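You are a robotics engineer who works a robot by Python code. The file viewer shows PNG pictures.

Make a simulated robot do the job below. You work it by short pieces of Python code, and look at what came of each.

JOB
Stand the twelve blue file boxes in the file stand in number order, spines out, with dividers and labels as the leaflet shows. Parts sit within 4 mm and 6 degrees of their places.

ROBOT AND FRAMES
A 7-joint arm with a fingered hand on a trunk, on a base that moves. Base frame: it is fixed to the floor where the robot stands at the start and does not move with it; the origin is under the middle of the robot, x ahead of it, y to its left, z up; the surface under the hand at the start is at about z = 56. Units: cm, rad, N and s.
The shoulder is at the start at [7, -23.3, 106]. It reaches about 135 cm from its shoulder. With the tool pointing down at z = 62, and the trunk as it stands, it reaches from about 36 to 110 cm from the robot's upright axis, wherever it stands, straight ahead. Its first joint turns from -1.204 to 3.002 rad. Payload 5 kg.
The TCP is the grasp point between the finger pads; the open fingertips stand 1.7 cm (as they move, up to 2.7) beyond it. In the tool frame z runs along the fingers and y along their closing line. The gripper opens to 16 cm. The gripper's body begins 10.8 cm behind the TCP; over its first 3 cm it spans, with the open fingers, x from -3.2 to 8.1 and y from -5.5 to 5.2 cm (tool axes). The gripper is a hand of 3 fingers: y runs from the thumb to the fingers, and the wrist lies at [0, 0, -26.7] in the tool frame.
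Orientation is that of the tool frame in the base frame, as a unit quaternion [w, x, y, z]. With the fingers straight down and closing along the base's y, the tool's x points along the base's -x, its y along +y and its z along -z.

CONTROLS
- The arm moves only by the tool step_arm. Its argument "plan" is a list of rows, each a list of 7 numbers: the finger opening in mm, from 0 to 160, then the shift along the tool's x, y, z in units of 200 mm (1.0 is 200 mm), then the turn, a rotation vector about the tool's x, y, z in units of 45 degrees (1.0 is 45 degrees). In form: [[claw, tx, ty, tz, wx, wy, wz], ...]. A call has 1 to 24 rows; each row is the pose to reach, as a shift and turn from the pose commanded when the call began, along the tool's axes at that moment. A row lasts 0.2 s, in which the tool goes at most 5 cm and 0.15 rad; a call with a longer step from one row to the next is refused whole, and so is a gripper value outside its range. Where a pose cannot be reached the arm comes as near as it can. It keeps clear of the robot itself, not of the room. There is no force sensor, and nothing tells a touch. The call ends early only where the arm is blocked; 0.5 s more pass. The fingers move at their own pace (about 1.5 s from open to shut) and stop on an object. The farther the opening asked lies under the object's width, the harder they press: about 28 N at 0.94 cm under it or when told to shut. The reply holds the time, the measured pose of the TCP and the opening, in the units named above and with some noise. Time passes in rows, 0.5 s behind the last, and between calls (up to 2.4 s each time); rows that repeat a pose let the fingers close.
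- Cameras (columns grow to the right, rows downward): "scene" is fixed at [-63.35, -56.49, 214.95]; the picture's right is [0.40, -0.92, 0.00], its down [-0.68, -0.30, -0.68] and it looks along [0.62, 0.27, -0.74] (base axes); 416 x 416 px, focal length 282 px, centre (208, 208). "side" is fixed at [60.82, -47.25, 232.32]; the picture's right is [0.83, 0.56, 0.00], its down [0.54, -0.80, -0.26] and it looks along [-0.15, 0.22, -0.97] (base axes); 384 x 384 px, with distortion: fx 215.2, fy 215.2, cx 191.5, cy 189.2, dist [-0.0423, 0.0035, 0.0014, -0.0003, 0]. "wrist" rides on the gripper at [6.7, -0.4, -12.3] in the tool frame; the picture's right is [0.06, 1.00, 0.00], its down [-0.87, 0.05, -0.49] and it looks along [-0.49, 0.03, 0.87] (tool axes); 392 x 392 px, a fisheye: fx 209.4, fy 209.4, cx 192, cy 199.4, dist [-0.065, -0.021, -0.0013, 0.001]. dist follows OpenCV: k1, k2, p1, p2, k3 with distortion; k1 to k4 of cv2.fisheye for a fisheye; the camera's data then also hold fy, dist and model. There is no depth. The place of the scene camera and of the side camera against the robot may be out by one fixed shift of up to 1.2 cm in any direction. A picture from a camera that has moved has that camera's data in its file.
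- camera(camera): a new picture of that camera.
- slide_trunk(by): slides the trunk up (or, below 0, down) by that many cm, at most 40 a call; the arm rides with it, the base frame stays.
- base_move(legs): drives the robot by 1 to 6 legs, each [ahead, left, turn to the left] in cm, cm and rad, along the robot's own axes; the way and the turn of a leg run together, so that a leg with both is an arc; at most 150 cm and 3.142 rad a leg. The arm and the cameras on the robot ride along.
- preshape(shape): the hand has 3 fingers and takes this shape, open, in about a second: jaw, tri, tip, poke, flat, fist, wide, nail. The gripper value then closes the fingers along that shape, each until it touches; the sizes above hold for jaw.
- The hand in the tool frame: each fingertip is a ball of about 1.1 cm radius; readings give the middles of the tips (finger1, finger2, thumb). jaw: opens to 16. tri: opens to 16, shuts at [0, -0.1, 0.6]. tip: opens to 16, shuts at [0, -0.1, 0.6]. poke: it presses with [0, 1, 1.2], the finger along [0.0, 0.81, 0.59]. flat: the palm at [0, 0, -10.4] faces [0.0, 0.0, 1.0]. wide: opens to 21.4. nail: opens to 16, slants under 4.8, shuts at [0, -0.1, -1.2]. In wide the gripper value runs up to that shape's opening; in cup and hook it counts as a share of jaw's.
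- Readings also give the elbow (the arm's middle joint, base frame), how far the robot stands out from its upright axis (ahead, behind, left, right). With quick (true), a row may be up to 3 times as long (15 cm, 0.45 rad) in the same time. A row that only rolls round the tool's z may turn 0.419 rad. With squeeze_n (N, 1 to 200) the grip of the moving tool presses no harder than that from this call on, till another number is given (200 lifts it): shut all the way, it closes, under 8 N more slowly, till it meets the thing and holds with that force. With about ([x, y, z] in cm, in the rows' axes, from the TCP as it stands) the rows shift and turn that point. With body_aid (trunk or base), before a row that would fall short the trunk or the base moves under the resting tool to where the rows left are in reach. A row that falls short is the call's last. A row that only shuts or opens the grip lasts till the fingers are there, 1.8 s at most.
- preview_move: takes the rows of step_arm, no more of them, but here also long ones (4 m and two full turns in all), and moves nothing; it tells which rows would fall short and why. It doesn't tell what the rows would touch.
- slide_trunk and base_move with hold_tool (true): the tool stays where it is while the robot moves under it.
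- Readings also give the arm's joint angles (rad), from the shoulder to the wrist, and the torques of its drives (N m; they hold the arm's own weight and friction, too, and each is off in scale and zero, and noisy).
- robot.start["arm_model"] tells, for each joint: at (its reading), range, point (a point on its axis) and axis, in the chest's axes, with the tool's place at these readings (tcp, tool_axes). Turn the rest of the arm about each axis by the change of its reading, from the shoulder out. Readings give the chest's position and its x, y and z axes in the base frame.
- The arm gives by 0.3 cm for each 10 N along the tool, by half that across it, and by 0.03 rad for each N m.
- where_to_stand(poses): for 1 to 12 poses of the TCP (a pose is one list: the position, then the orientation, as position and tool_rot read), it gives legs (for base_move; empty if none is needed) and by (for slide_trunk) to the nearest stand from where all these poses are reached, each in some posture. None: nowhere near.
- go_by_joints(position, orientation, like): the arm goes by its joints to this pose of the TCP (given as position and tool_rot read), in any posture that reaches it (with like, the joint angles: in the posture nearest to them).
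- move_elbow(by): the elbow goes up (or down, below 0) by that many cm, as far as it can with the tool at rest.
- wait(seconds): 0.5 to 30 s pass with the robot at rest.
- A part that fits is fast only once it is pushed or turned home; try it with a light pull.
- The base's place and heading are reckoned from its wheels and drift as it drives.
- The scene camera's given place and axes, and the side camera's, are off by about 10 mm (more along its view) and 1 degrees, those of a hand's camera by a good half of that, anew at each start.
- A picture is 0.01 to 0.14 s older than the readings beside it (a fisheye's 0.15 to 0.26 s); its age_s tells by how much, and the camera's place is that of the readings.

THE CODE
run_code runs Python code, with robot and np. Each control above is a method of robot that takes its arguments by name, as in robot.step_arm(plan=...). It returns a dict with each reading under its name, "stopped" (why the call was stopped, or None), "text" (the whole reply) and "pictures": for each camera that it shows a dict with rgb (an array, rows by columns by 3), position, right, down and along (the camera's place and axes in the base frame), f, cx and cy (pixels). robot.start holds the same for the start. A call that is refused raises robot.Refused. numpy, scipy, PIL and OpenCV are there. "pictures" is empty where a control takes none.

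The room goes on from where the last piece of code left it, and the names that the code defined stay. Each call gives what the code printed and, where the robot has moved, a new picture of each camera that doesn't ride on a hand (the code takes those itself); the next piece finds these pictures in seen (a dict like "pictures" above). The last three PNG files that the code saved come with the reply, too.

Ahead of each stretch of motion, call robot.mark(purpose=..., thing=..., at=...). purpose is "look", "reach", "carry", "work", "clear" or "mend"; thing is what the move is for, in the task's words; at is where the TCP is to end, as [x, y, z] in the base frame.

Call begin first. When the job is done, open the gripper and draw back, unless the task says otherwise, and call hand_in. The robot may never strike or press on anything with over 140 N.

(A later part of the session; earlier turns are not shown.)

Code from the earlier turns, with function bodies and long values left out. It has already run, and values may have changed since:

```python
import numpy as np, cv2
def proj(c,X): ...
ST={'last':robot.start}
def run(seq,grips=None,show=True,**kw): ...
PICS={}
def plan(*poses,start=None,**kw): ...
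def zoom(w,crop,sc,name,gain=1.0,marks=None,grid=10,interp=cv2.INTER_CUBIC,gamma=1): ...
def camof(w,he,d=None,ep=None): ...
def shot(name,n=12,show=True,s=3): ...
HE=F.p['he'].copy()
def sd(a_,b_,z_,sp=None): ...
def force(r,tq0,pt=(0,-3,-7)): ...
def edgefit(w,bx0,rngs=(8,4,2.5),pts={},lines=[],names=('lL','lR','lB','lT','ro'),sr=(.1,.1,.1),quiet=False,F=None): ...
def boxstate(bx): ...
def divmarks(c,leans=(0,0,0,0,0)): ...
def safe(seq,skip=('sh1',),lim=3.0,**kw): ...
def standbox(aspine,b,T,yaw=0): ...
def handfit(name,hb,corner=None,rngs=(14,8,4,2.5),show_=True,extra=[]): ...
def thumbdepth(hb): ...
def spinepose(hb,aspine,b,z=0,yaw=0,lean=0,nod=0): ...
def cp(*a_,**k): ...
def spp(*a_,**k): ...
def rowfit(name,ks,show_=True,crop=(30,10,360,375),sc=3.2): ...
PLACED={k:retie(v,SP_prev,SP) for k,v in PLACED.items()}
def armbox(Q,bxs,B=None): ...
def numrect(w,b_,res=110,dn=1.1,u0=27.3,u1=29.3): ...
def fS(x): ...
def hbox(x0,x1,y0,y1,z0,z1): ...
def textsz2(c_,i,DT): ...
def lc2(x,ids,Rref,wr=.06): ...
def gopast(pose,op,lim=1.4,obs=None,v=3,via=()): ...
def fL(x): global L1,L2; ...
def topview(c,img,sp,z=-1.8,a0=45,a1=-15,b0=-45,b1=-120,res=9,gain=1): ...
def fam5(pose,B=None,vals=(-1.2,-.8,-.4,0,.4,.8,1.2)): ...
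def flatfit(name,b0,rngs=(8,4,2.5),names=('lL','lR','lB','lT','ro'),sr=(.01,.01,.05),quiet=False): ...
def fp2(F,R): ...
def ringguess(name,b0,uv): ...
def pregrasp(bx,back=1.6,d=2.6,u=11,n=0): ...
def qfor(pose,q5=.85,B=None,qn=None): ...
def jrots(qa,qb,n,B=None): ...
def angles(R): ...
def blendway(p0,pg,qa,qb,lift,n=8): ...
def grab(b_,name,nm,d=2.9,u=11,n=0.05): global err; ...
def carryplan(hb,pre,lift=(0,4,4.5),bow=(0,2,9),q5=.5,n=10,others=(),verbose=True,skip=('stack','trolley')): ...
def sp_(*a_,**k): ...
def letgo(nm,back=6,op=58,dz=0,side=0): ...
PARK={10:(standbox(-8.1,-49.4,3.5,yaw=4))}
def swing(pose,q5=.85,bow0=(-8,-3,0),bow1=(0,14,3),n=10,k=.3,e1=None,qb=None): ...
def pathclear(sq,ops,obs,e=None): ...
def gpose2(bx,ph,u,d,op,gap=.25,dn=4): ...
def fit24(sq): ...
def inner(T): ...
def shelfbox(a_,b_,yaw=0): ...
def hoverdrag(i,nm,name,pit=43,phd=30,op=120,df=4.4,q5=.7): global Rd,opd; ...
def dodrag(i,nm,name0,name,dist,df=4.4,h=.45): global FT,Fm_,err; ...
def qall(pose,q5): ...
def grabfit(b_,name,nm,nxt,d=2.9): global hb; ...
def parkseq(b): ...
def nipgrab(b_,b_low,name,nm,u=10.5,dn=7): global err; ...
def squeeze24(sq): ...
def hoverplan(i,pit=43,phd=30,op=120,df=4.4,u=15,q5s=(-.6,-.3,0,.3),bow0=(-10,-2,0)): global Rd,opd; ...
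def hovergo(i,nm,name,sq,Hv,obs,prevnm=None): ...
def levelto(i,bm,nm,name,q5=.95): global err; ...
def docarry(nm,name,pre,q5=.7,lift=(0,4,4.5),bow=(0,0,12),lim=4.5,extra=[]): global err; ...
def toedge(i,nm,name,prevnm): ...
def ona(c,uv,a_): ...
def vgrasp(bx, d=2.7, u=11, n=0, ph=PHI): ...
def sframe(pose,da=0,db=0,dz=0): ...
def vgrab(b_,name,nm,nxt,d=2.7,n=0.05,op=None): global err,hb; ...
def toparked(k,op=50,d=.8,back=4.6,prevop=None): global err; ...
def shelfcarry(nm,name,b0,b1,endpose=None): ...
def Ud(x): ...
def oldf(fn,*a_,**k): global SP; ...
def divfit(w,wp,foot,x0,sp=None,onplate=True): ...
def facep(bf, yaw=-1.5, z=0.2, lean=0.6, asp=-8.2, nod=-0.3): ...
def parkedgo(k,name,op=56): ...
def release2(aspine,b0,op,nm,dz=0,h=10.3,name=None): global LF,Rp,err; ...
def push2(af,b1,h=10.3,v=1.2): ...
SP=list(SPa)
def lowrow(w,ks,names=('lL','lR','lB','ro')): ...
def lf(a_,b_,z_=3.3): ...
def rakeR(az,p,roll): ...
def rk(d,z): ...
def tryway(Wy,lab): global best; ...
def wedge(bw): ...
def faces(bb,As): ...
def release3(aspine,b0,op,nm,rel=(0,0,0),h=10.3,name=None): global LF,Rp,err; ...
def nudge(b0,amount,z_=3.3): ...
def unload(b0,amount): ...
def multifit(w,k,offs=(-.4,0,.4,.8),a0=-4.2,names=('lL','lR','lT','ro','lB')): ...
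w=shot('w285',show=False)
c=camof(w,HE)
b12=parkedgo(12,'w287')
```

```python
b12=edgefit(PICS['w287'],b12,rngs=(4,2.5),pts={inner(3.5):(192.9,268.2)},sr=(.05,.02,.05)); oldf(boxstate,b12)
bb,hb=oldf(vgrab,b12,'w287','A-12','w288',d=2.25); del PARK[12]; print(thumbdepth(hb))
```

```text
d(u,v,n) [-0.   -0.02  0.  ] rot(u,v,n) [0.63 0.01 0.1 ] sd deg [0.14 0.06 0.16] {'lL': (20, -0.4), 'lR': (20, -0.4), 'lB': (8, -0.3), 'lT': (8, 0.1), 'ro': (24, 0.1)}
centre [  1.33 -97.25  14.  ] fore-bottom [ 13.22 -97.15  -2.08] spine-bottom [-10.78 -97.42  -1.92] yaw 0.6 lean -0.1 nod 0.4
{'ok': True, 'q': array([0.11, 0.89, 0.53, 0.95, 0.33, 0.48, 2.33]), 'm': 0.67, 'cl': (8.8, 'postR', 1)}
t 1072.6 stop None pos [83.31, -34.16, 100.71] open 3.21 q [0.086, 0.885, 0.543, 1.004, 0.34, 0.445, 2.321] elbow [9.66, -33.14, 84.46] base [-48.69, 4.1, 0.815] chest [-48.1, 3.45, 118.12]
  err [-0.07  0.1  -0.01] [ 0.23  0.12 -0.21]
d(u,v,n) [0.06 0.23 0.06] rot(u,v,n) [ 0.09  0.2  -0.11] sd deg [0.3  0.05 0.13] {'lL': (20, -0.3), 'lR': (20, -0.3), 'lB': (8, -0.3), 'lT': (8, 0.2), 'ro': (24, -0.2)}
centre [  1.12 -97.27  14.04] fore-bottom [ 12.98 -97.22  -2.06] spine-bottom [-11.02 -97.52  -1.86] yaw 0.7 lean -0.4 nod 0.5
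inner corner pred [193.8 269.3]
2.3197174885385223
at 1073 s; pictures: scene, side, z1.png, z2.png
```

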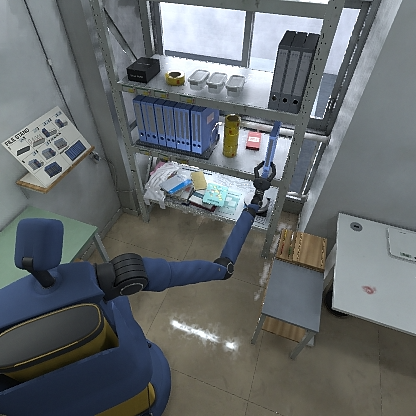

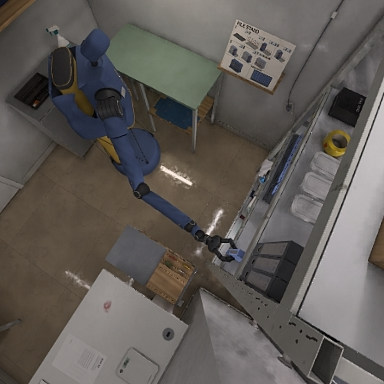

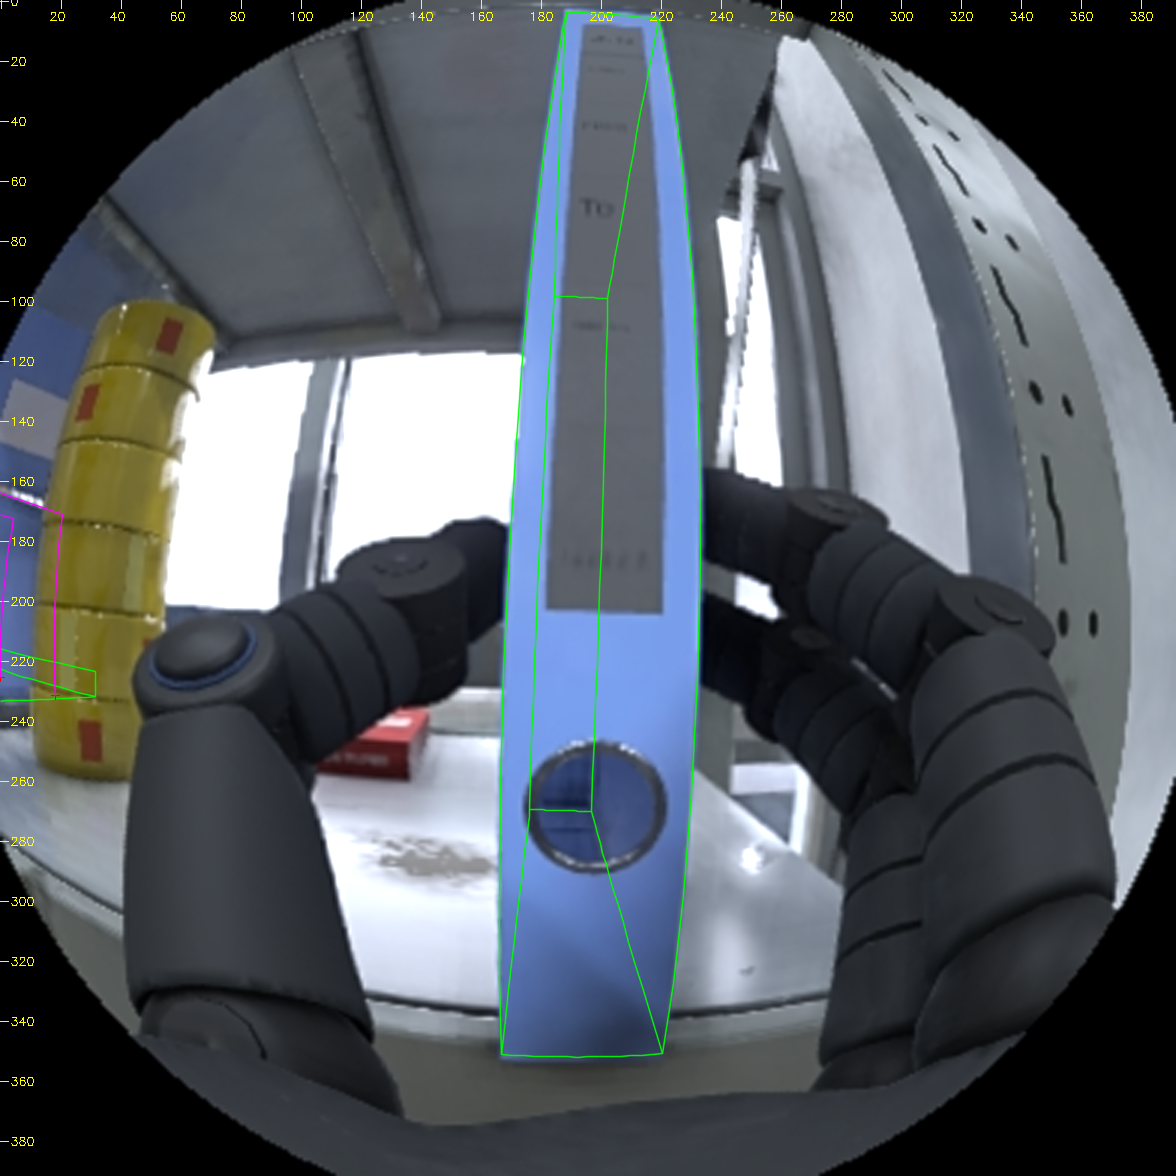

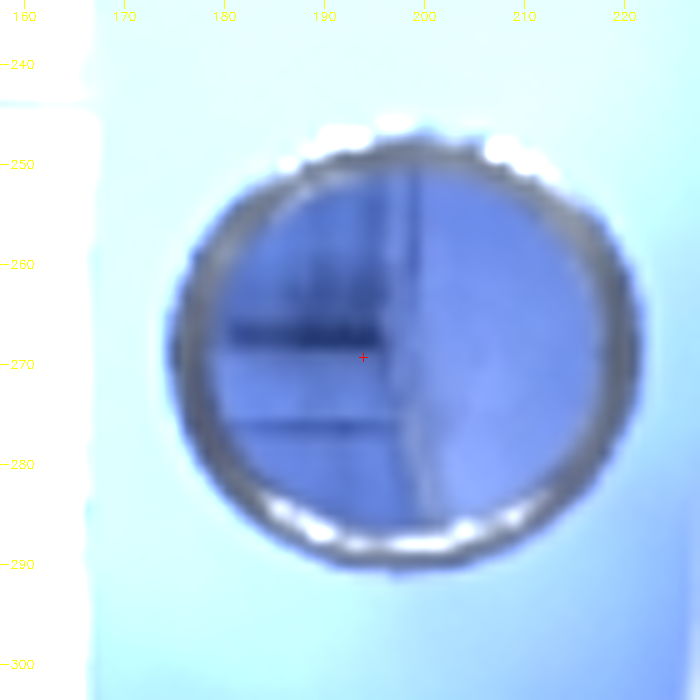

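```python
bb,hb=oldf(handfit,'w288',hb,corner=(195.9,268.5),rngs=(4,2.5),show_=False)
err=PICS['w288']['tp'][0]-ST['cmd'][0]; b0=-97.4
Wy=[oldf(sp_,11.5,b0,-.3,nod=-2),oldf(sp_,4,b0+.6,1.4,nod=-4),oldf(sp_,-4.5,b0+3,2.8,nod=-4.5,yaw=3)]
sq=plan(*Wy,ease=(True,True)); safe(sq)
robot.mark(purpose='carry',thing='file box A-12',at=[float(x) for x in spinepose(hb,-7.9,-51.75,0)[0]])
r=run(sq); hb0=hb
bb,hb=handfit('w289',hb)
```

```text
d(u,v,n) [-0.   -0.02 -0.  ] rot(u,v,n) [-0.83  0.01  0.13] sd deg [0.13 0.05 0.12] {'lL': (20, -0.3), 'lR': (20, -0.3), 'lB': (8, -0.4), 'lT': (8, 0.1), 'ro': (24, -0.1)}
centre [  1.13 -97.44  14.06] fore-bottom [ 13.02 -97.57  -2.01] spine-bottom [-10.97 -97.52  -1.86] yaw -0.1 lean -0.4 nod 0.4
{'ok': True, 'q': array([-0.31,  0.71,  0.79,  1.49,  0.39,  0.35,  2.35]), 'm': 0.65, 'cl': (13.1, 'postR', 0)}
t 1074.2 stop None pos [65.09, -33.72, 103.49] open 3.24 q [-0.33, 0.716, 0.775, 1.531, 0.412, 0.319, 2.353] elbow [-6.31, -41.68, 78.57] base [-48.69, 4.1, 0.815] chest [-48.22, 3.51, 117.95]
  err [ 0.11  0.01 -0.14] [-0.02  0.56 -0.04]
d(u,v,n) [0.09 0.05 0.02] rot(u,v,n) [ 0.08  0.48 -2.67] sd deg [0.3  0.05 0.13] {'lL': (20, -0.3), 'lR': (20, -0.3), 'lB': (8, -0.4), 'lT': (8, 0.1), 'ro': (24, -0.3)}
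centre [-20.02 -94.04  17.24] fore-bottom [ -7.66 -93.88   1.52] spine-bottom [-31.65 -94.44   0.97] yaw 1.3 lean -0.4 nod -1.3
inner corner pred [196.2 275.3]
at 1074 s; pictures: scene, side, z1.png, z2.png
```

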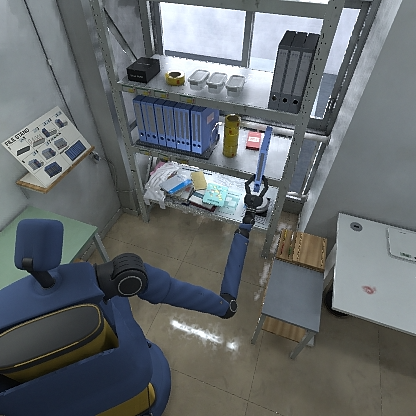

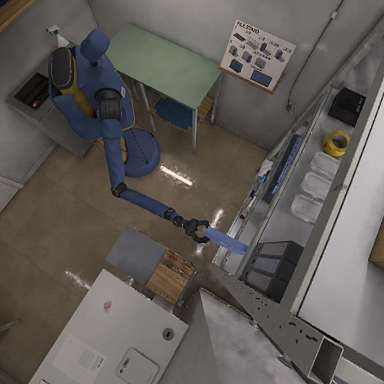

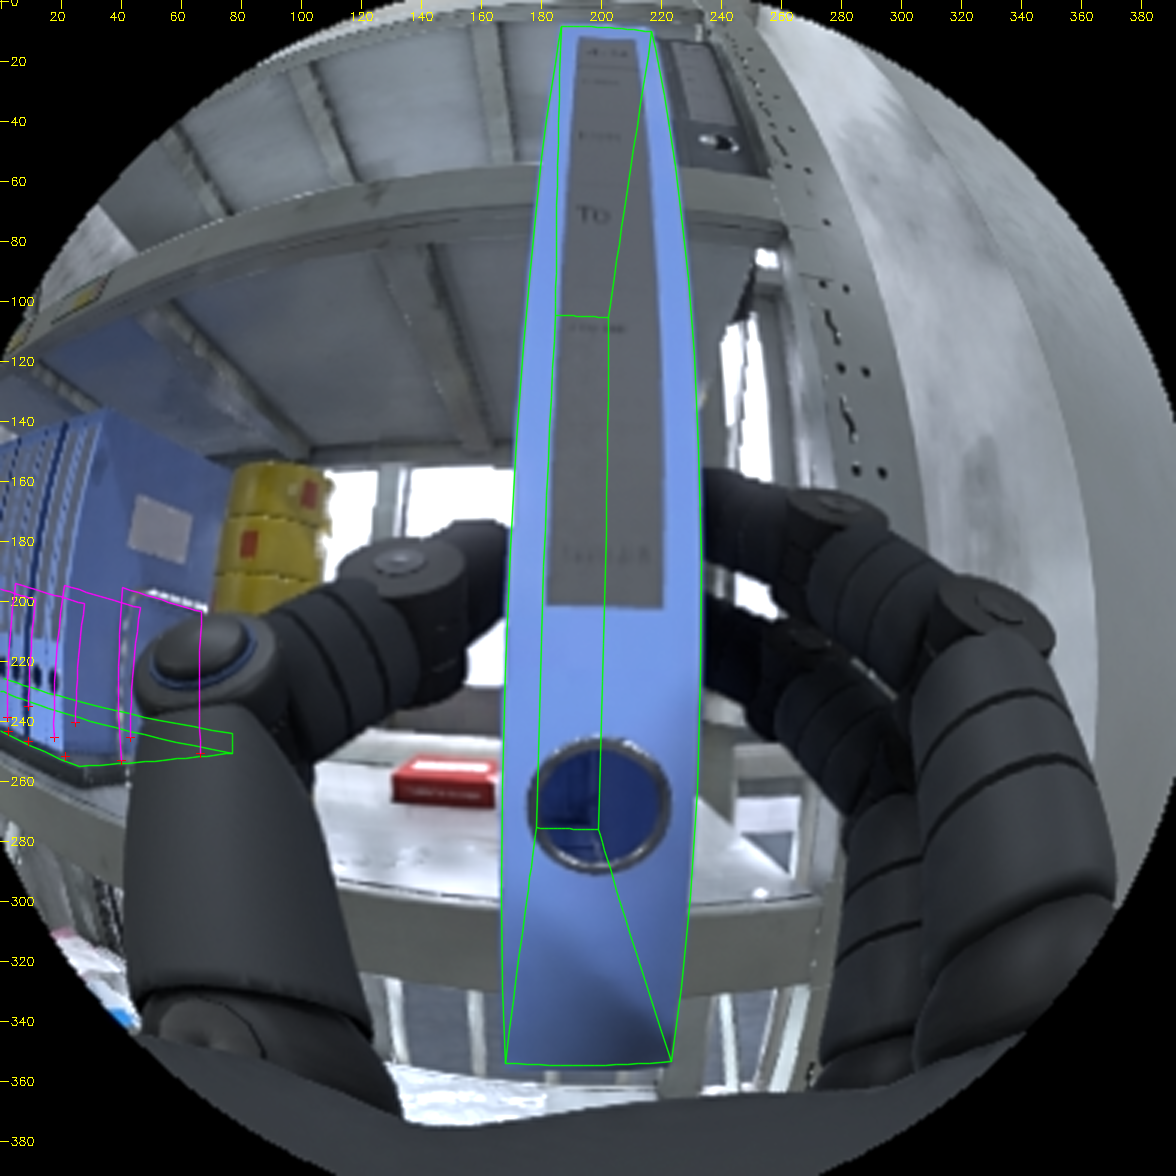

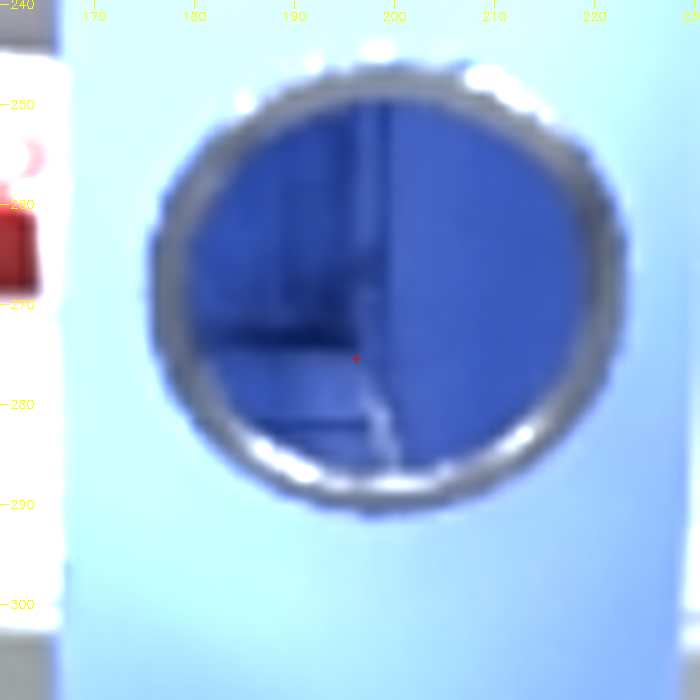

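```python
bb,hb=handfit('w289',hb,corner=(196.1,274.5),rngs=(4,2.5),show_=False)
err=PICS['w289']['tp'][0]-ST['cmd'][0]; bw=-54
Wy=[cp(-9.5,-86,2,yaw=6,nod=-.6),cp(-11,-72,2.2,yaw=14,nod=-.4),cp(-11.2,-60,2.0,yaw=20.5,nod=-.2),cp(-9.5,bw-.2,1.6,yaw=22,nod=0,lean=-.6)]
sq=plan(*Wy); o=safe(sq); print(o['Q'][:,5].round(2))
r=run(sq); bb,hb=handfit('w290',hb)
```

```text
d(u,v,n) [-0.   -0.02  0.  ] rot(u,v,n) [0.06 0.01 0.12] sd deg [0.13 0.05 0.12] {'lL': (20, -0.3), 'lR': (20, -0.3), 'lB': (8, -0.5), 'lT': (8, 0.0), 'ro': (24, -0.2)}
centre [-20.01 -94.03  17.27] fore-bottom [ -7.62 -93.85   1.57] spine-bottom [-31.6  -94.44   0.97] yaw 1.4 lean -0.4 nod -1.4
{'ok': True, 'q': array([-0.14,  0.69,  0.44,  1.72,  0.32,  0.25,  2.28]), 'm': 0.64, 'cl': (20.2, 'stack', 0)}
[0.32 0.28 0.26 0.26 0.26 0.26 0.25 0.25 0.25]
t 1076.7 stop None pos [60.91, -0.5, 104.02] open 3.24 q [-0.145, 0.698, 0.417, 1.744, 0.346, 0.234, 2.283] elbow [-1.8, -34.44, 76.37] base [-48.69, 4.1, 0.817] chest [-48.14, 3.61, 118.13]
  err [ 0.04 -0.12 -0.17] [ 0.01  0.16 -0.17]
d(u,v,n) [0.06 0.01 0.01] rot(u,v,n) [ 0.04  0.1  -1.34] sd deg [0.29 0.05 0.12] {'lL': (20, -0.2), 'lR': (20, -0.2), 'lB': (8, -0.2), 'lT': (8, 0.1), 'ro': (24, -0.1)}
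centre [-21.26 -56.99  17.32] fore-bottom [-10.44 -52.81   1.03] spine-bottom [-32.69 -61.77   1.62] yaw 21.9 lean -1.1 nod 1.1
inner corner pred [196.1 278. ]
at 1077 s; pictures: scene, side, z1.png, z2.png
```

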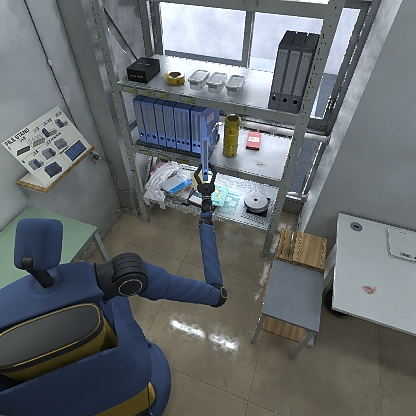

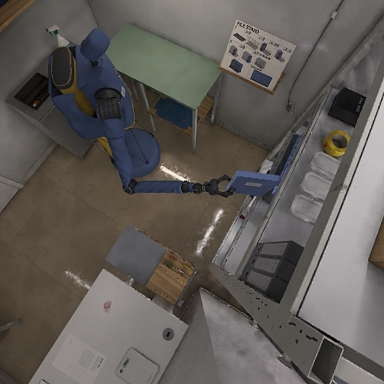

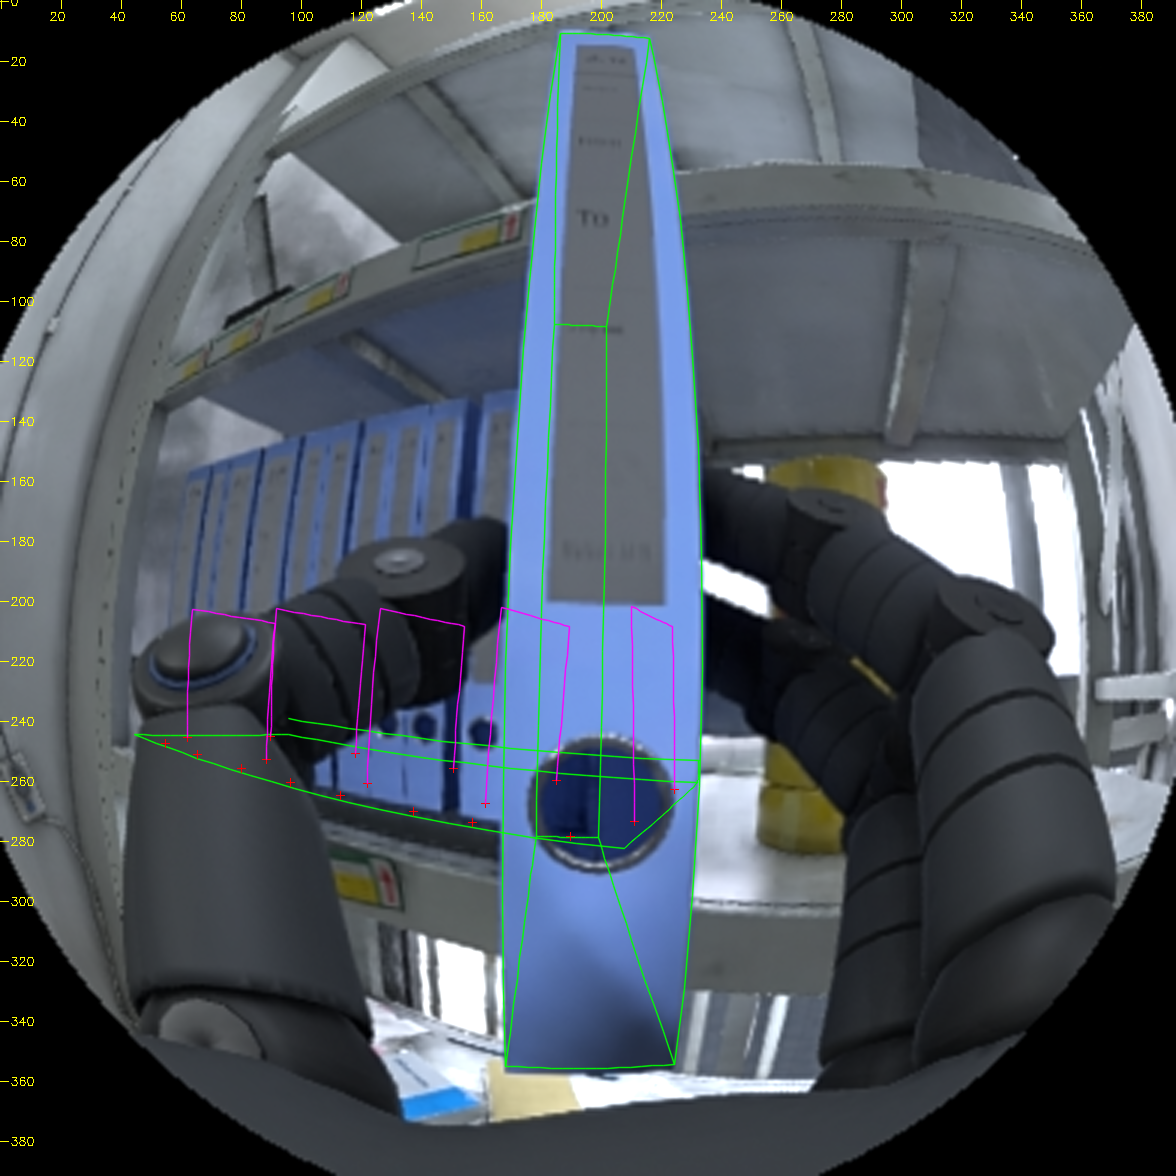

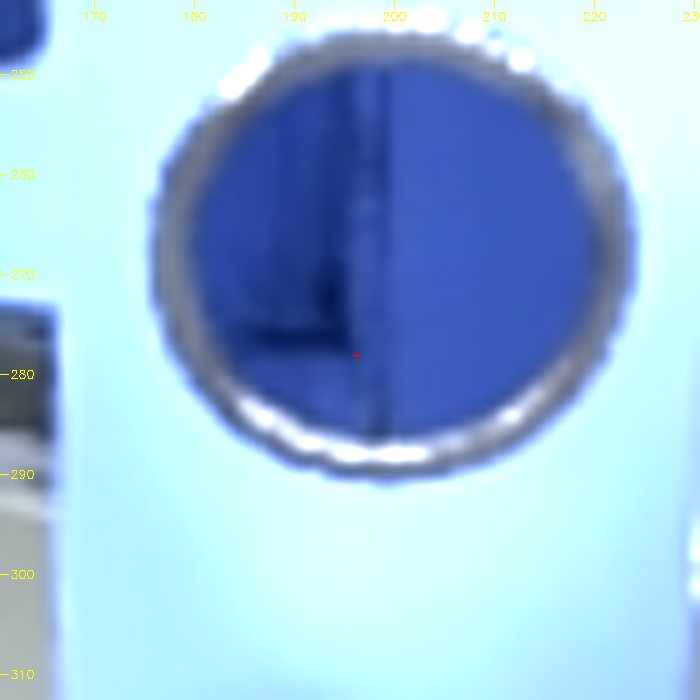

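```python
bb,hb=handfit('w290',hb,corner=(195.6,277.7),rngs=(4,2.5),show_=False)
w=PICS['w290']; c=camof(w,HE); print('ring10 pred',proj(c,sd(-4.25,-44.02,5.6,SP)),'ring9',proj(c,sd(-4.2,-39.0,5.6,SP)), 'bottom10',proj(c,sd(-4.25,-42.27,0,SP)))
zoom(w,(110,220,180,290),10,'z3.png',gain=1.3,marks=[(proj(c,sd(-4.25,-44.02,5.6,SP)),(255,0,0)),(proj(c,sd(-4.2,-39.0,5.6,SP)),(255,0,0)),(proj(c,sd(-4.25,-42.27,0,SP)),(255,0,0)),(proj(c,sd(-4.2,-40.75,0,SP)),(255,0,0))])
err=PICS['w290']['tp'][0]-ST['cmd'][0]; print(err)
sq=wedge(bw); o=safe(sq)
```

```text
d(u,v,n) [-0.   -0.01  0.  ] rot(u,v,n) [0.22 0.01 0.06] sd deg [0.13 0.05 0.09] {'lL': (20, -0.2), 'lR': (20, -0.2), 'lB': (8, -0.3), 'lT': (8, 0.0), 'ro': (24, -0.1)}
centre [-21.28 -56.94  17.33] fore-bottom [-10.45 -52.72   1.05] spine-bottom [-32.67 -61.76   1.62] yaw 22.2 lean -1.1 nod 1.0
ring10 pred [[160.73 246.15]] ring9 [[141.19 243.99]] bottom10 [[153.14 270.47]]
[ 0.09 -0.05 -0.2 ]
{'ok': True, 'q': array([0.33, 0.59, 0.17, 1.36, 0.51, 0.24, 1.96]), 'm': 0.71, 'cl': (24.0, 'tape', 10)}
at 1077 s; pictures: z3.png
```

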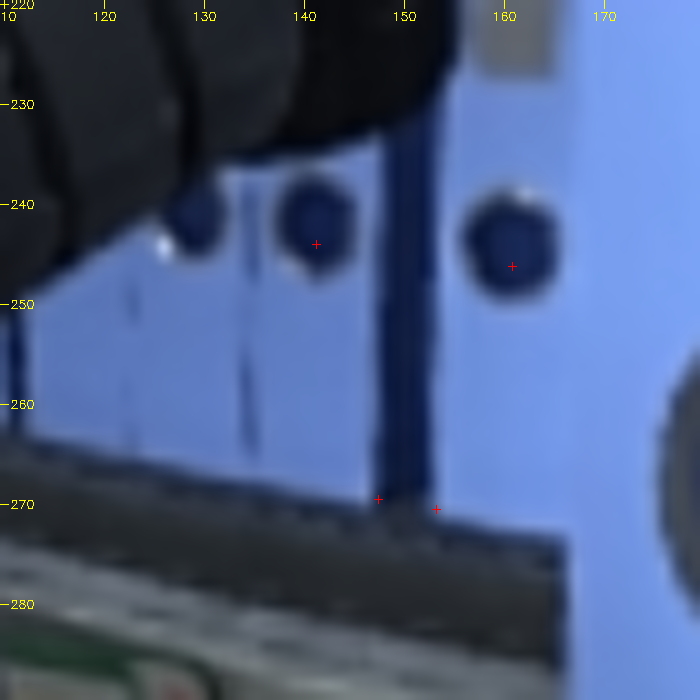

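```python
r=run(sq,12); bb,hb2=handfit('w291',hb); faces(bb,[0,-4.2])
```

```text
t 1080.1 stop None pos [74.74, 9.11, 103.35] open 3.24 q [0.332, 0.595, 0.155, 1.388, 0.524, 0.211, 1.957] elbow [9.07, -15.64, 75.72] base [-48.69, 4.1, 0.815] chest [-48.17, 3.77, 118.07]
  err [ 0.12 -0.05 -0.08] [ 0.14  0.31 -0.04]
d(u,v,n) [ 0.05  0.02 -0.03] rot(u,v,n) [ 0.08 -0.35 -1.64] sd deg [0.3  0.05 0.13] {'lL': (20, -0.3), 'lR': (20, -0.3), 'lB': (8, -0.4), 'lT': (8, 0.1), 'ro': (24, -0.3)}
centre [ -5.82 -52.1   16.46] fore-bottom [  5.53 -51.43   0.01] spine-bottom [-18.41 -52.76   0.94] yaw 3.2 lean 0.0 nod 2.2
inner corner pred [194.8 281.8]
0 left face -49.99 right face -53.49
-4.2 left face -50.22 right face -53.72
at 1080 s; pictures: scene, side, z1.png, z2.png
```

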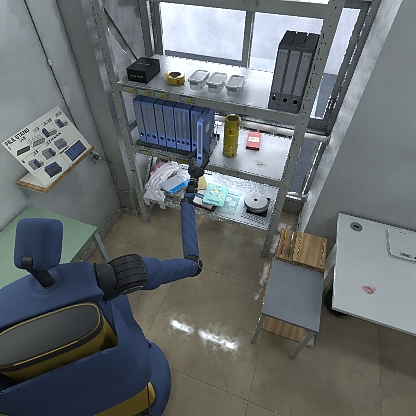

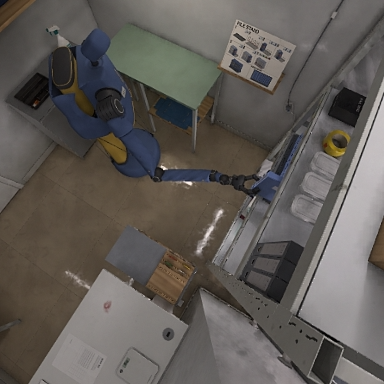

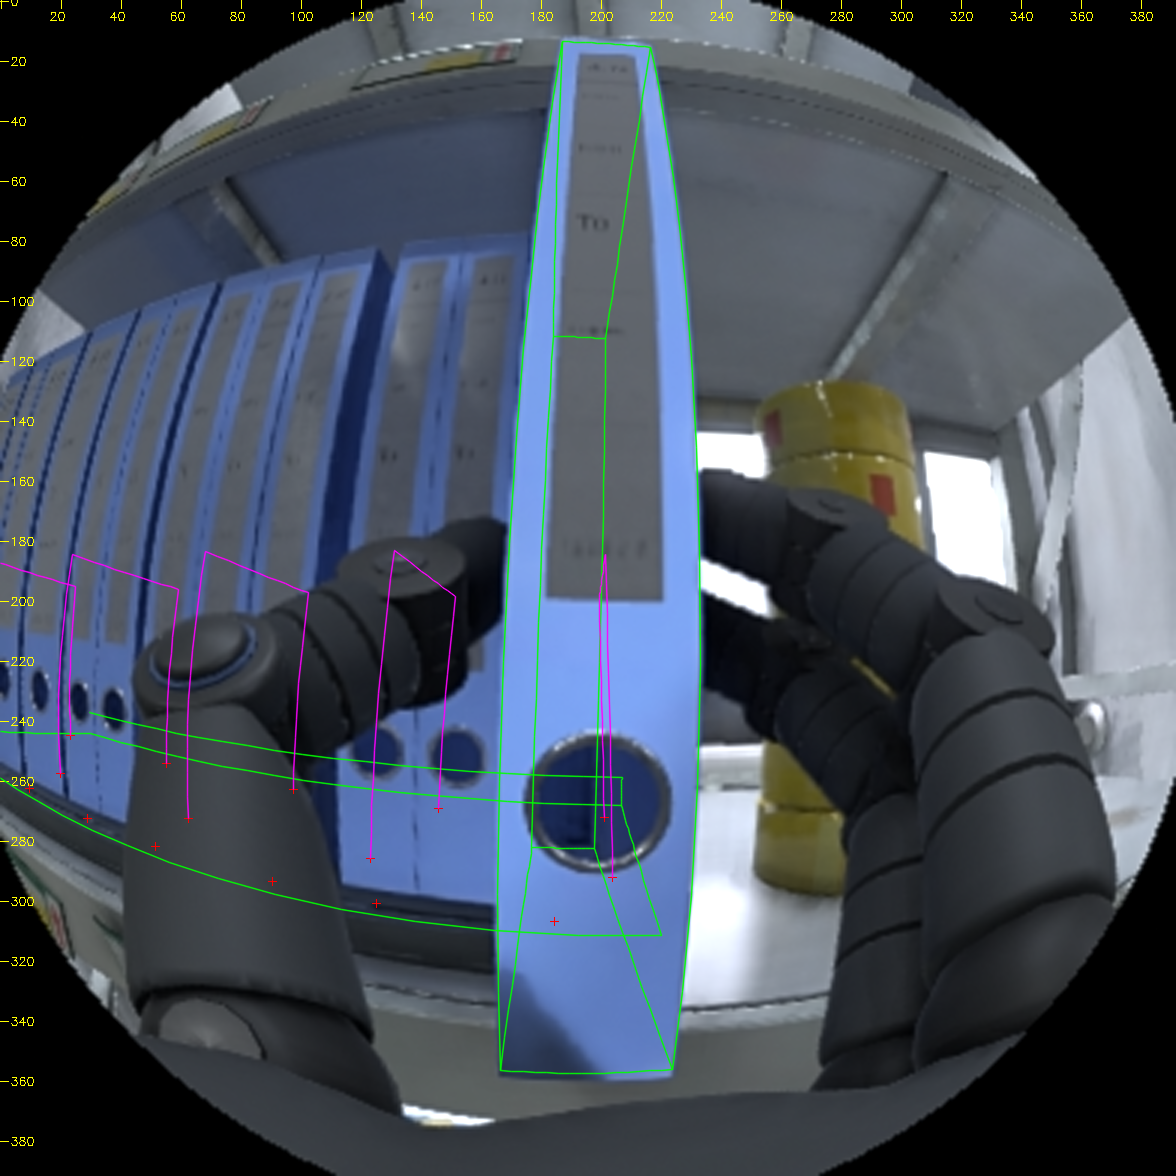

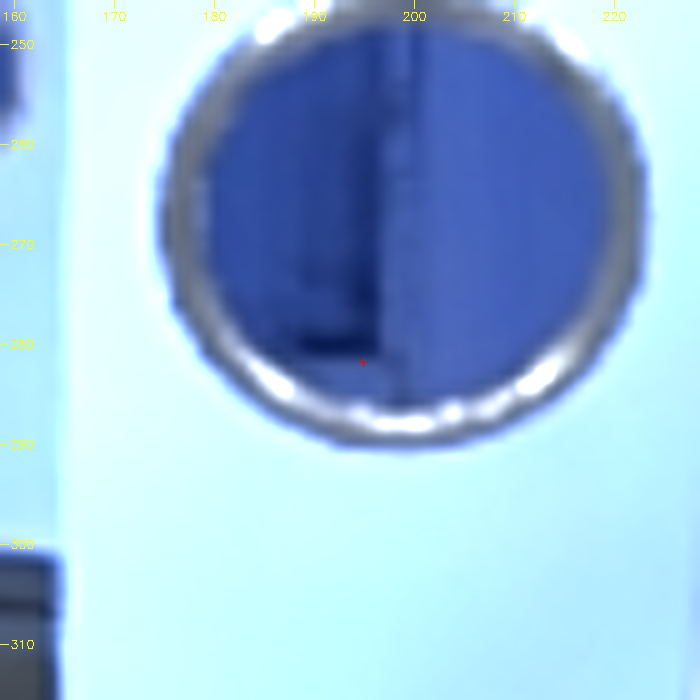

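```python
bb,hb=handfit('w291',hb2,corner=(196.6,281.2),rngs=(4,2.5),show_=False); faces(bb,[5.5,0,-4.2])
err=PICS['w291']['tp'][0]-ST['cmd'][0]; print(err,thumbdepth(hb))
Wy=[spp(-16.5,bw+1.32,.8,yaw=2.2,nod=1),spp(-10.8,bw+1.5,.6,yaw=2.4,nod=.8,lean=-.2)]
sq=plan(*Wy,v=2.2); safe(sq); r=run(sq,12); bb,hb2=handfit('w292',hb)
```

```text
d(u,v,n) [-0.   -0.02  0.  ] rot(u,v,n) [-0.7   0.01  0.11] sd deg [0.13 0.05 0.11] {'lL': (20, -0.3), 'lR': (20, -0.3), 'lB': (8, -0.5), 'lT': (8, 0.0), 'ro': (24, -0.2)}
centre [ -5.81 -52.24  16.48] fore-bottom [  5.59 -51.72   0.06] spine-bottom [-18.37 -52.76   0.93] yaw 2.5 lean 0.0 nod 2.1
5.5 left face -49.98 right face -53.48
0 left face -50.22 right face -53.72
-4.2 left face -50.4 right face -53.9
[ 0.09 -0.03 -0.15] 2.2231954729875287
{'ok': True, 'q': array([0.51, 0.6 , 0.13, 1.09, 0.48, 0.37, 1.99]), 'm': 0.94, 'cl': (17.2, 'tape', 4)}
t 1081.7 stop None pos [81.99, 10.09, 103.27] open 3.23 q [0.504, 0.593, 0.129, 1.129, 0.476, 0.354, 1.974] elbow [13.56, -10.27, 78.95] base [-48.7, 4.1, 0.815] chest [-48.13, 3.81, 118.07]
  err [ 0.11 -0.11  0.13] [0.17 0.06 0.02]
d(u,v,n) [ 0.07  0.06 -0.11] rot(u,v,n) [ 0.07 -0.8  -1.48] sd deg [0.3  0.05 0.13] {'lL': (20, -0.2), 'lR': (20, -0.3), 'lB': (8, -0.4), 'lT': (8, 0.1), 'ro': (24, -0.2)}
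centre [  1.49 -51.91  16.42] fore-bottom [ 12.82 -51.21  -0.04] spine-bottom [-11.14 -52.24   0.91] yaw 2.5 lean 0.7 nod 2.3
inner corner pred [194.9 285. ]
at 1082 s; pictures: scene, side, z1.png, z2.png
```

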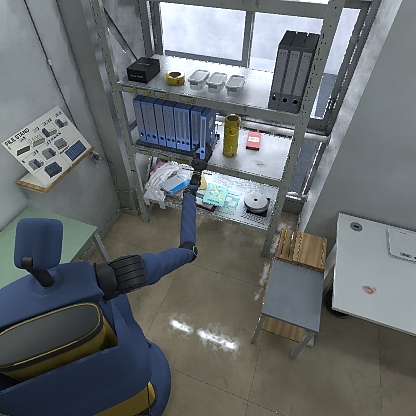

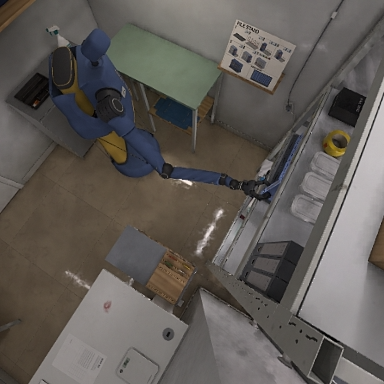

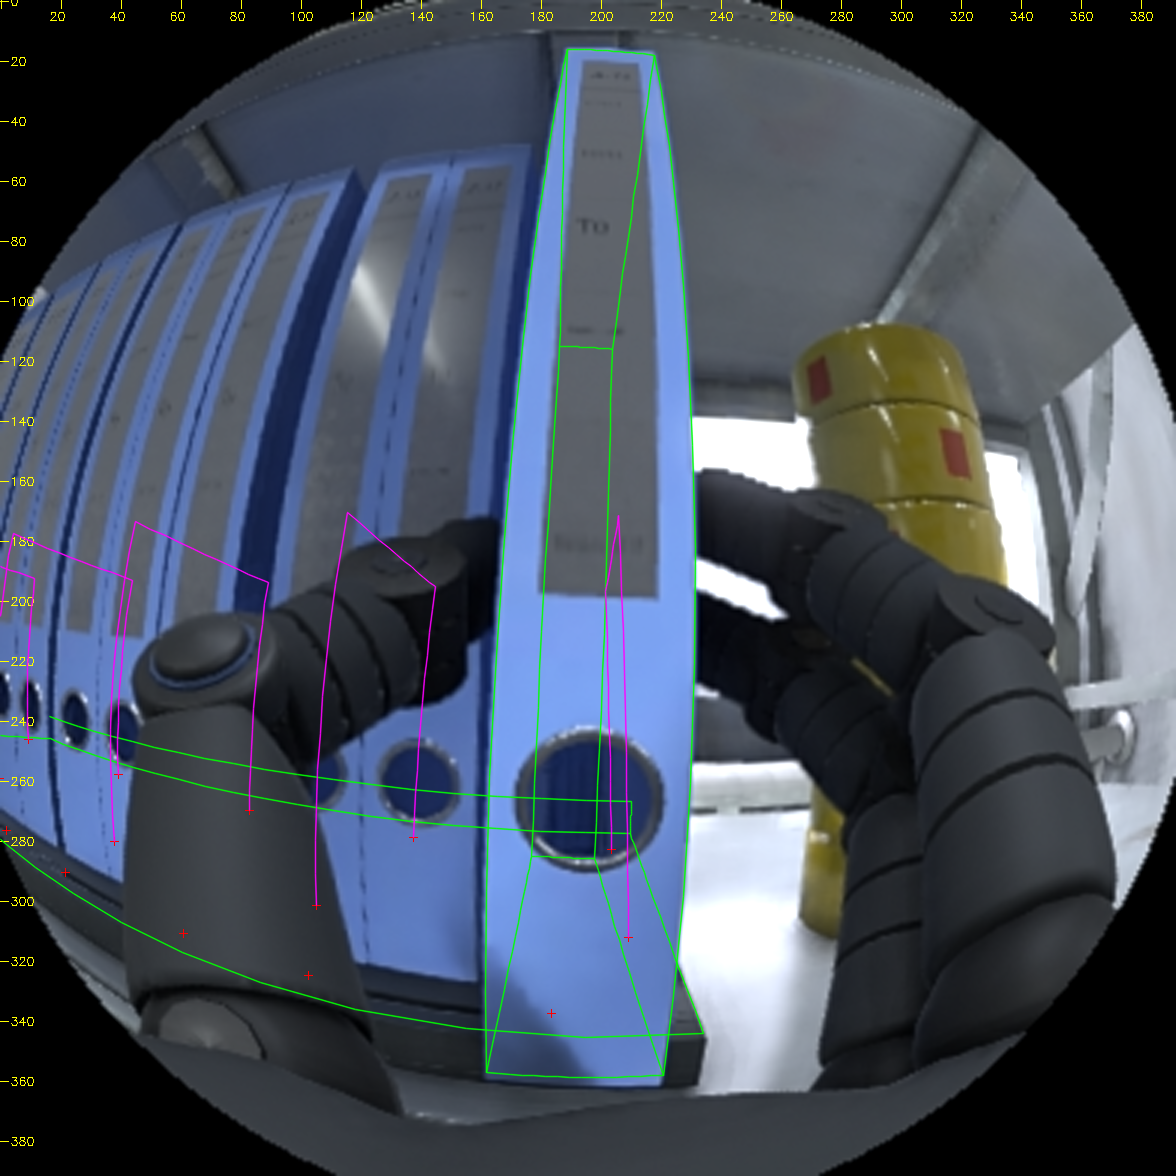

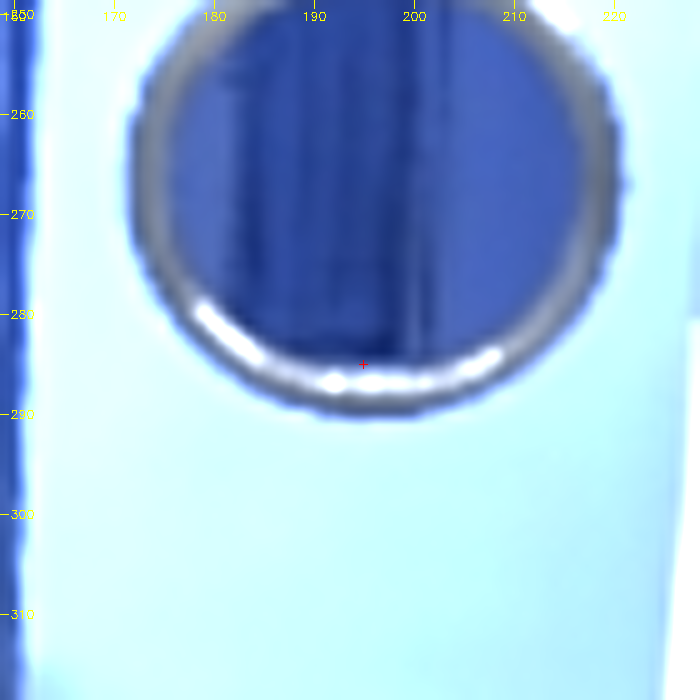

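```python
bb,hb=handfit('w292',hb2,corner=(198.8,284.5),rngs=(4,2.5),show_=False); faces(bb,[12.8,0,-4.2])
err=PICS['w292']['tp'][0]-ST['cmd'][0]; print(err,thumbdepth(hb))
Wy=[spp(-10.7,bw+1.7,.7,yaw=2.0,nod=1.5,lean=.1),spp(-10.0,bw+1.7,.55,yaw=2.6,nod=1.1,lean=-.4)]
safe(Wy); r=run(Wy,12); bb,hb2=handfit('w293',hb)
```

```text
d(u,v,n) [-0.   -0.02 -0.  ] rot(u,v,n) [-1.56  0.    0.11] sd deg [0.13 0.05 0.11] {'lL': (20, -0.3), 'lR': (20, -0.3), 'lB': (8, -0.6), 'lT': (8, 0.0), 'ro': (24, -0.2)}
centre [  1.51 -52.23  16.44] fore-bottom [ 12.89 -51.86  -0.01] spine-bottom [-11.09 -52.23   0.91] yaw 0.9 lean 0.7 nod 2.2
12.8 left face -50.11 right face -53.61
0 left face -50.31 right face -53.81
-4.2 left face -50.38 right face -53.88
[ 0.09 -0.03  0.09] 2.200820959976266
{'ok': True, 'q': array([0.53, 0.61, 0.12, 1.04, 0.45, 0.44, 2.01]), 'm': 1.0, 'cl': (16.1, 'tape', 1)}
t 1083.1 stop None pos [82.89, 10.52, 102.99] open 3.21 q [0.527, 0.604, 0.119, 1.079, 0.452, 0.407, 1.986] elbow [14.45, -10.12, 80.3] base [-48.69, 4.1, 0.815] chest [-48.12, 3.79, 118.07]
  err [0.14 0.04 0.16] [ 0.02  0.35 -0.33]
d(u,v,n) [-0.02  0.01 -0.04] rot(u,v,n) [ 0.01 -0.21  0.22] sd deg [0.29 0.05 0.13] {'lL': (20, -0.3), 'lR': (20, -0.3), 'lB': (8, -0.5), 'lT': (8, 0.1), 'ro': (24, -0.3)}
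centre [  2.36 -51.57  16.27] fore-bottom [ 14.01 -51.16   0.02] spine-bottom [ -9.96 -52.13   0.52] yaw 2.3 lean -0.3 nod 1.2
inner corner pred [198.3 284.4]
at 1083 s; pictures: scene, side, z1.png, z2.png
```

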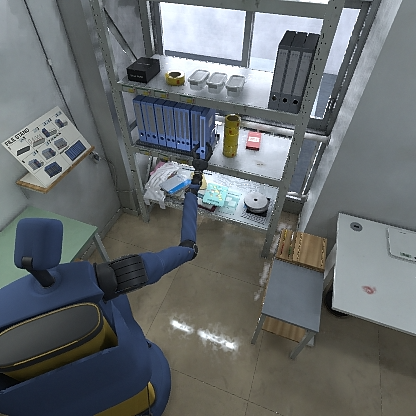

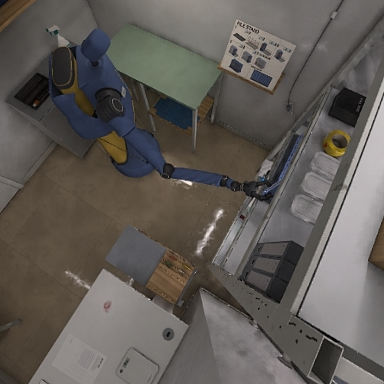

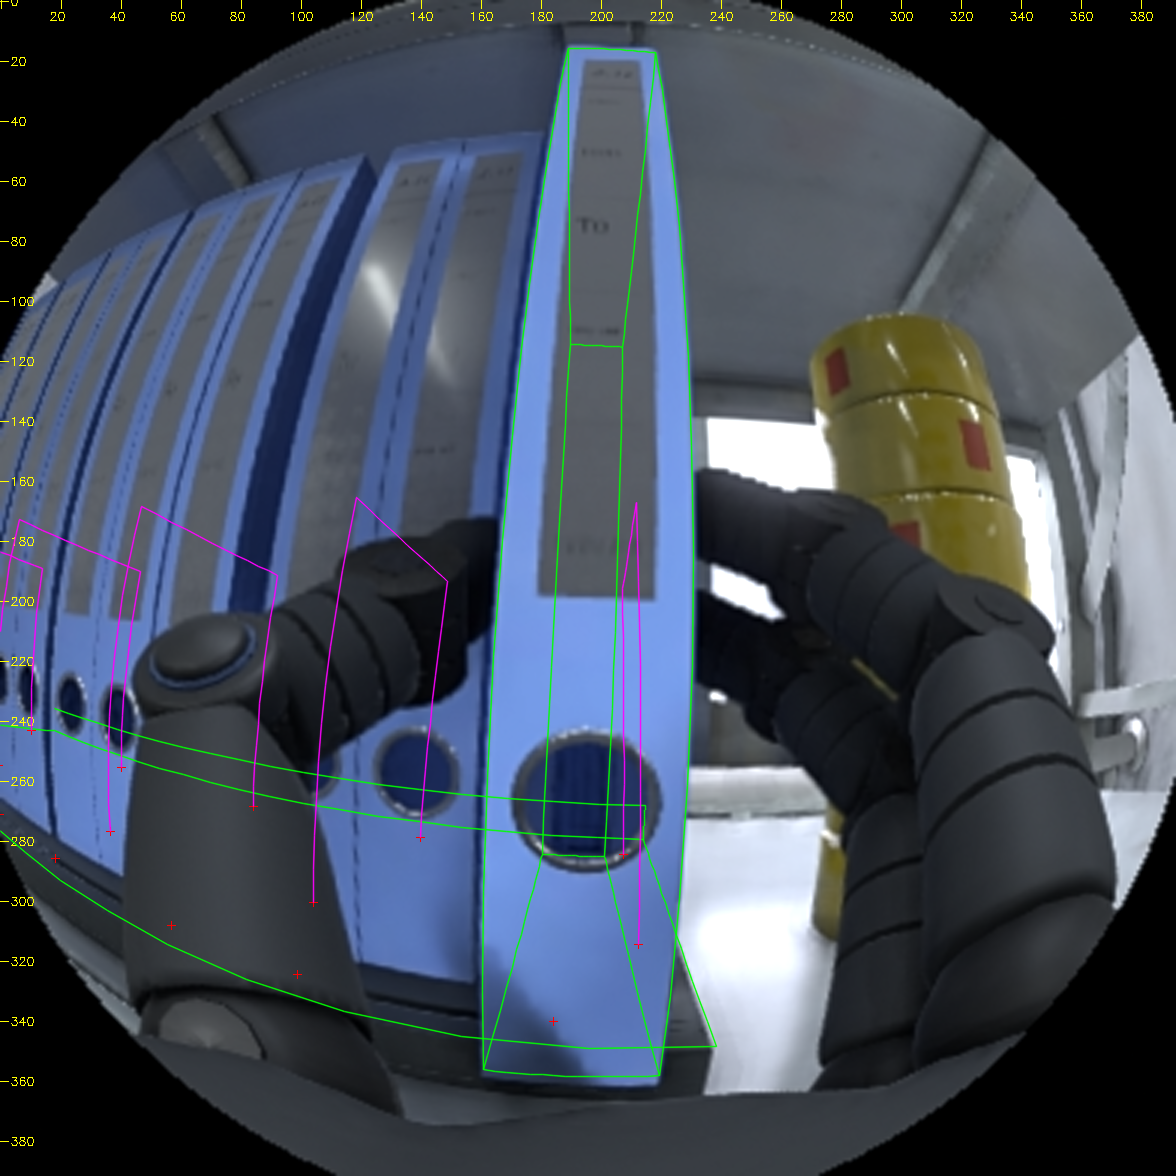

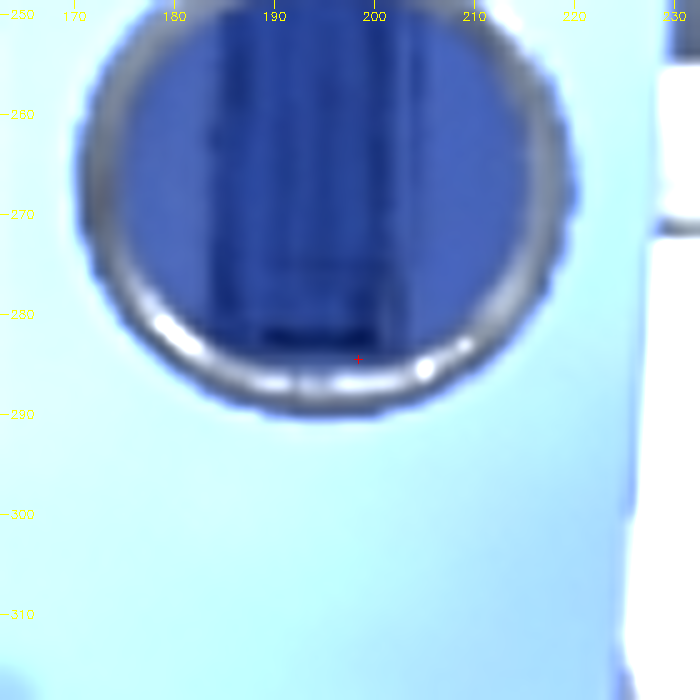

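```python
bb,hb=handfit('w293',hb2,corner=(200.3,283.6),rngs=(4,2.5),show_=False); faces(bb,[14,0,-4.2]); print(inner(3.5))
err=PICS['w293']['tp'][0]-ST['cmd'][0]; td=thumbdepth(hb); print(err,td); tq0=np.array(ST['last']['joint torques'])
Wy=[spp(-9.5,bw+1.88,.5,yaw=2.2,nod=1.0,lean=-.4),spp(-8.9,bw+1.88,.45,yaw=2.2,nod=.9,lean=-.4),spp(-8.3,bw+1.9,.4,yaw=2.2,nod=.8,lean=-.4)]
safe(Wy); r=run(Wy,12); print(force(r,tq0)[0]); bb,hb2=handfit('w294',hb)
```

```text
d(u,v,n) [-0.   -0.02 -0.  ] rot(u,v,n) [-0.79 -0.    0.13] sd deg [0.13 0.05 0.13] {'lL': (20, -0.3), 'lR': (20, -0.3), 'lB': (8, -0.6), 'lT': (8, -0.0), 'ro': (24, -0.2)}
centre [  2.37 -51.74  16.29] fore-bottom [ 14.07 -51.49   0.07] spine-bottom [ -9.91 -52.13   0.52] yaw 1.5 lean -0.3 nod 1.1
14 left face -49.74 right face -53.24
0 left face -50.11 right face -53.61
-4.2 left face -50.22 right face -53.72
(-15.85, -11.85, 1.27)
[0.15 0.07 0.07] 2.1587056870578945
{'ok': True, 'q': array([0.57, 0.61, 0.11, 0.97, 0.43, 0.47, 2.01]), 'm': 0.94, 'cl': (14.7, 'tape', 2)}
t 1084.1 stop None pos [84.39, 10.7, 102.77] open 3.21 q [0.562, 0.607, 0.113, 1.019, 0.435, 0.442, 1.995] elbow [15.45, -9.24, 81.33] base [-48.7, 4.1, 0.815] chest [-47.91, 3.77, 117.99]
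  err [ 0.09 -0.02  0.05] [ 0.19  0.06 -0.31]
[-0.3  0.2  1.3]
d(u,v,n) [-0.01  0.01 -0.03] rot(u,v,n) [0.01 0.07 0.05] sd deg [0.29 0.05 0.14] {'lL': (20, -0.3), 'lR': (20, -0.3), 'lB': (8, -0.6), 'lT': (8, 0.1), 'ro': (24, -0.4)}
centre [  3.78 -51.64  16.14] fore-bottom [ 15.56 -51.32  -0.02] spine-bottom [ -8.42 -52.16   0.31] yaw 2.0 lean -0.4 nod 0.8
inner corner pred [200.2 284.1]
at 1084 s; pictures: scene, side, z1.png, z2.png
```

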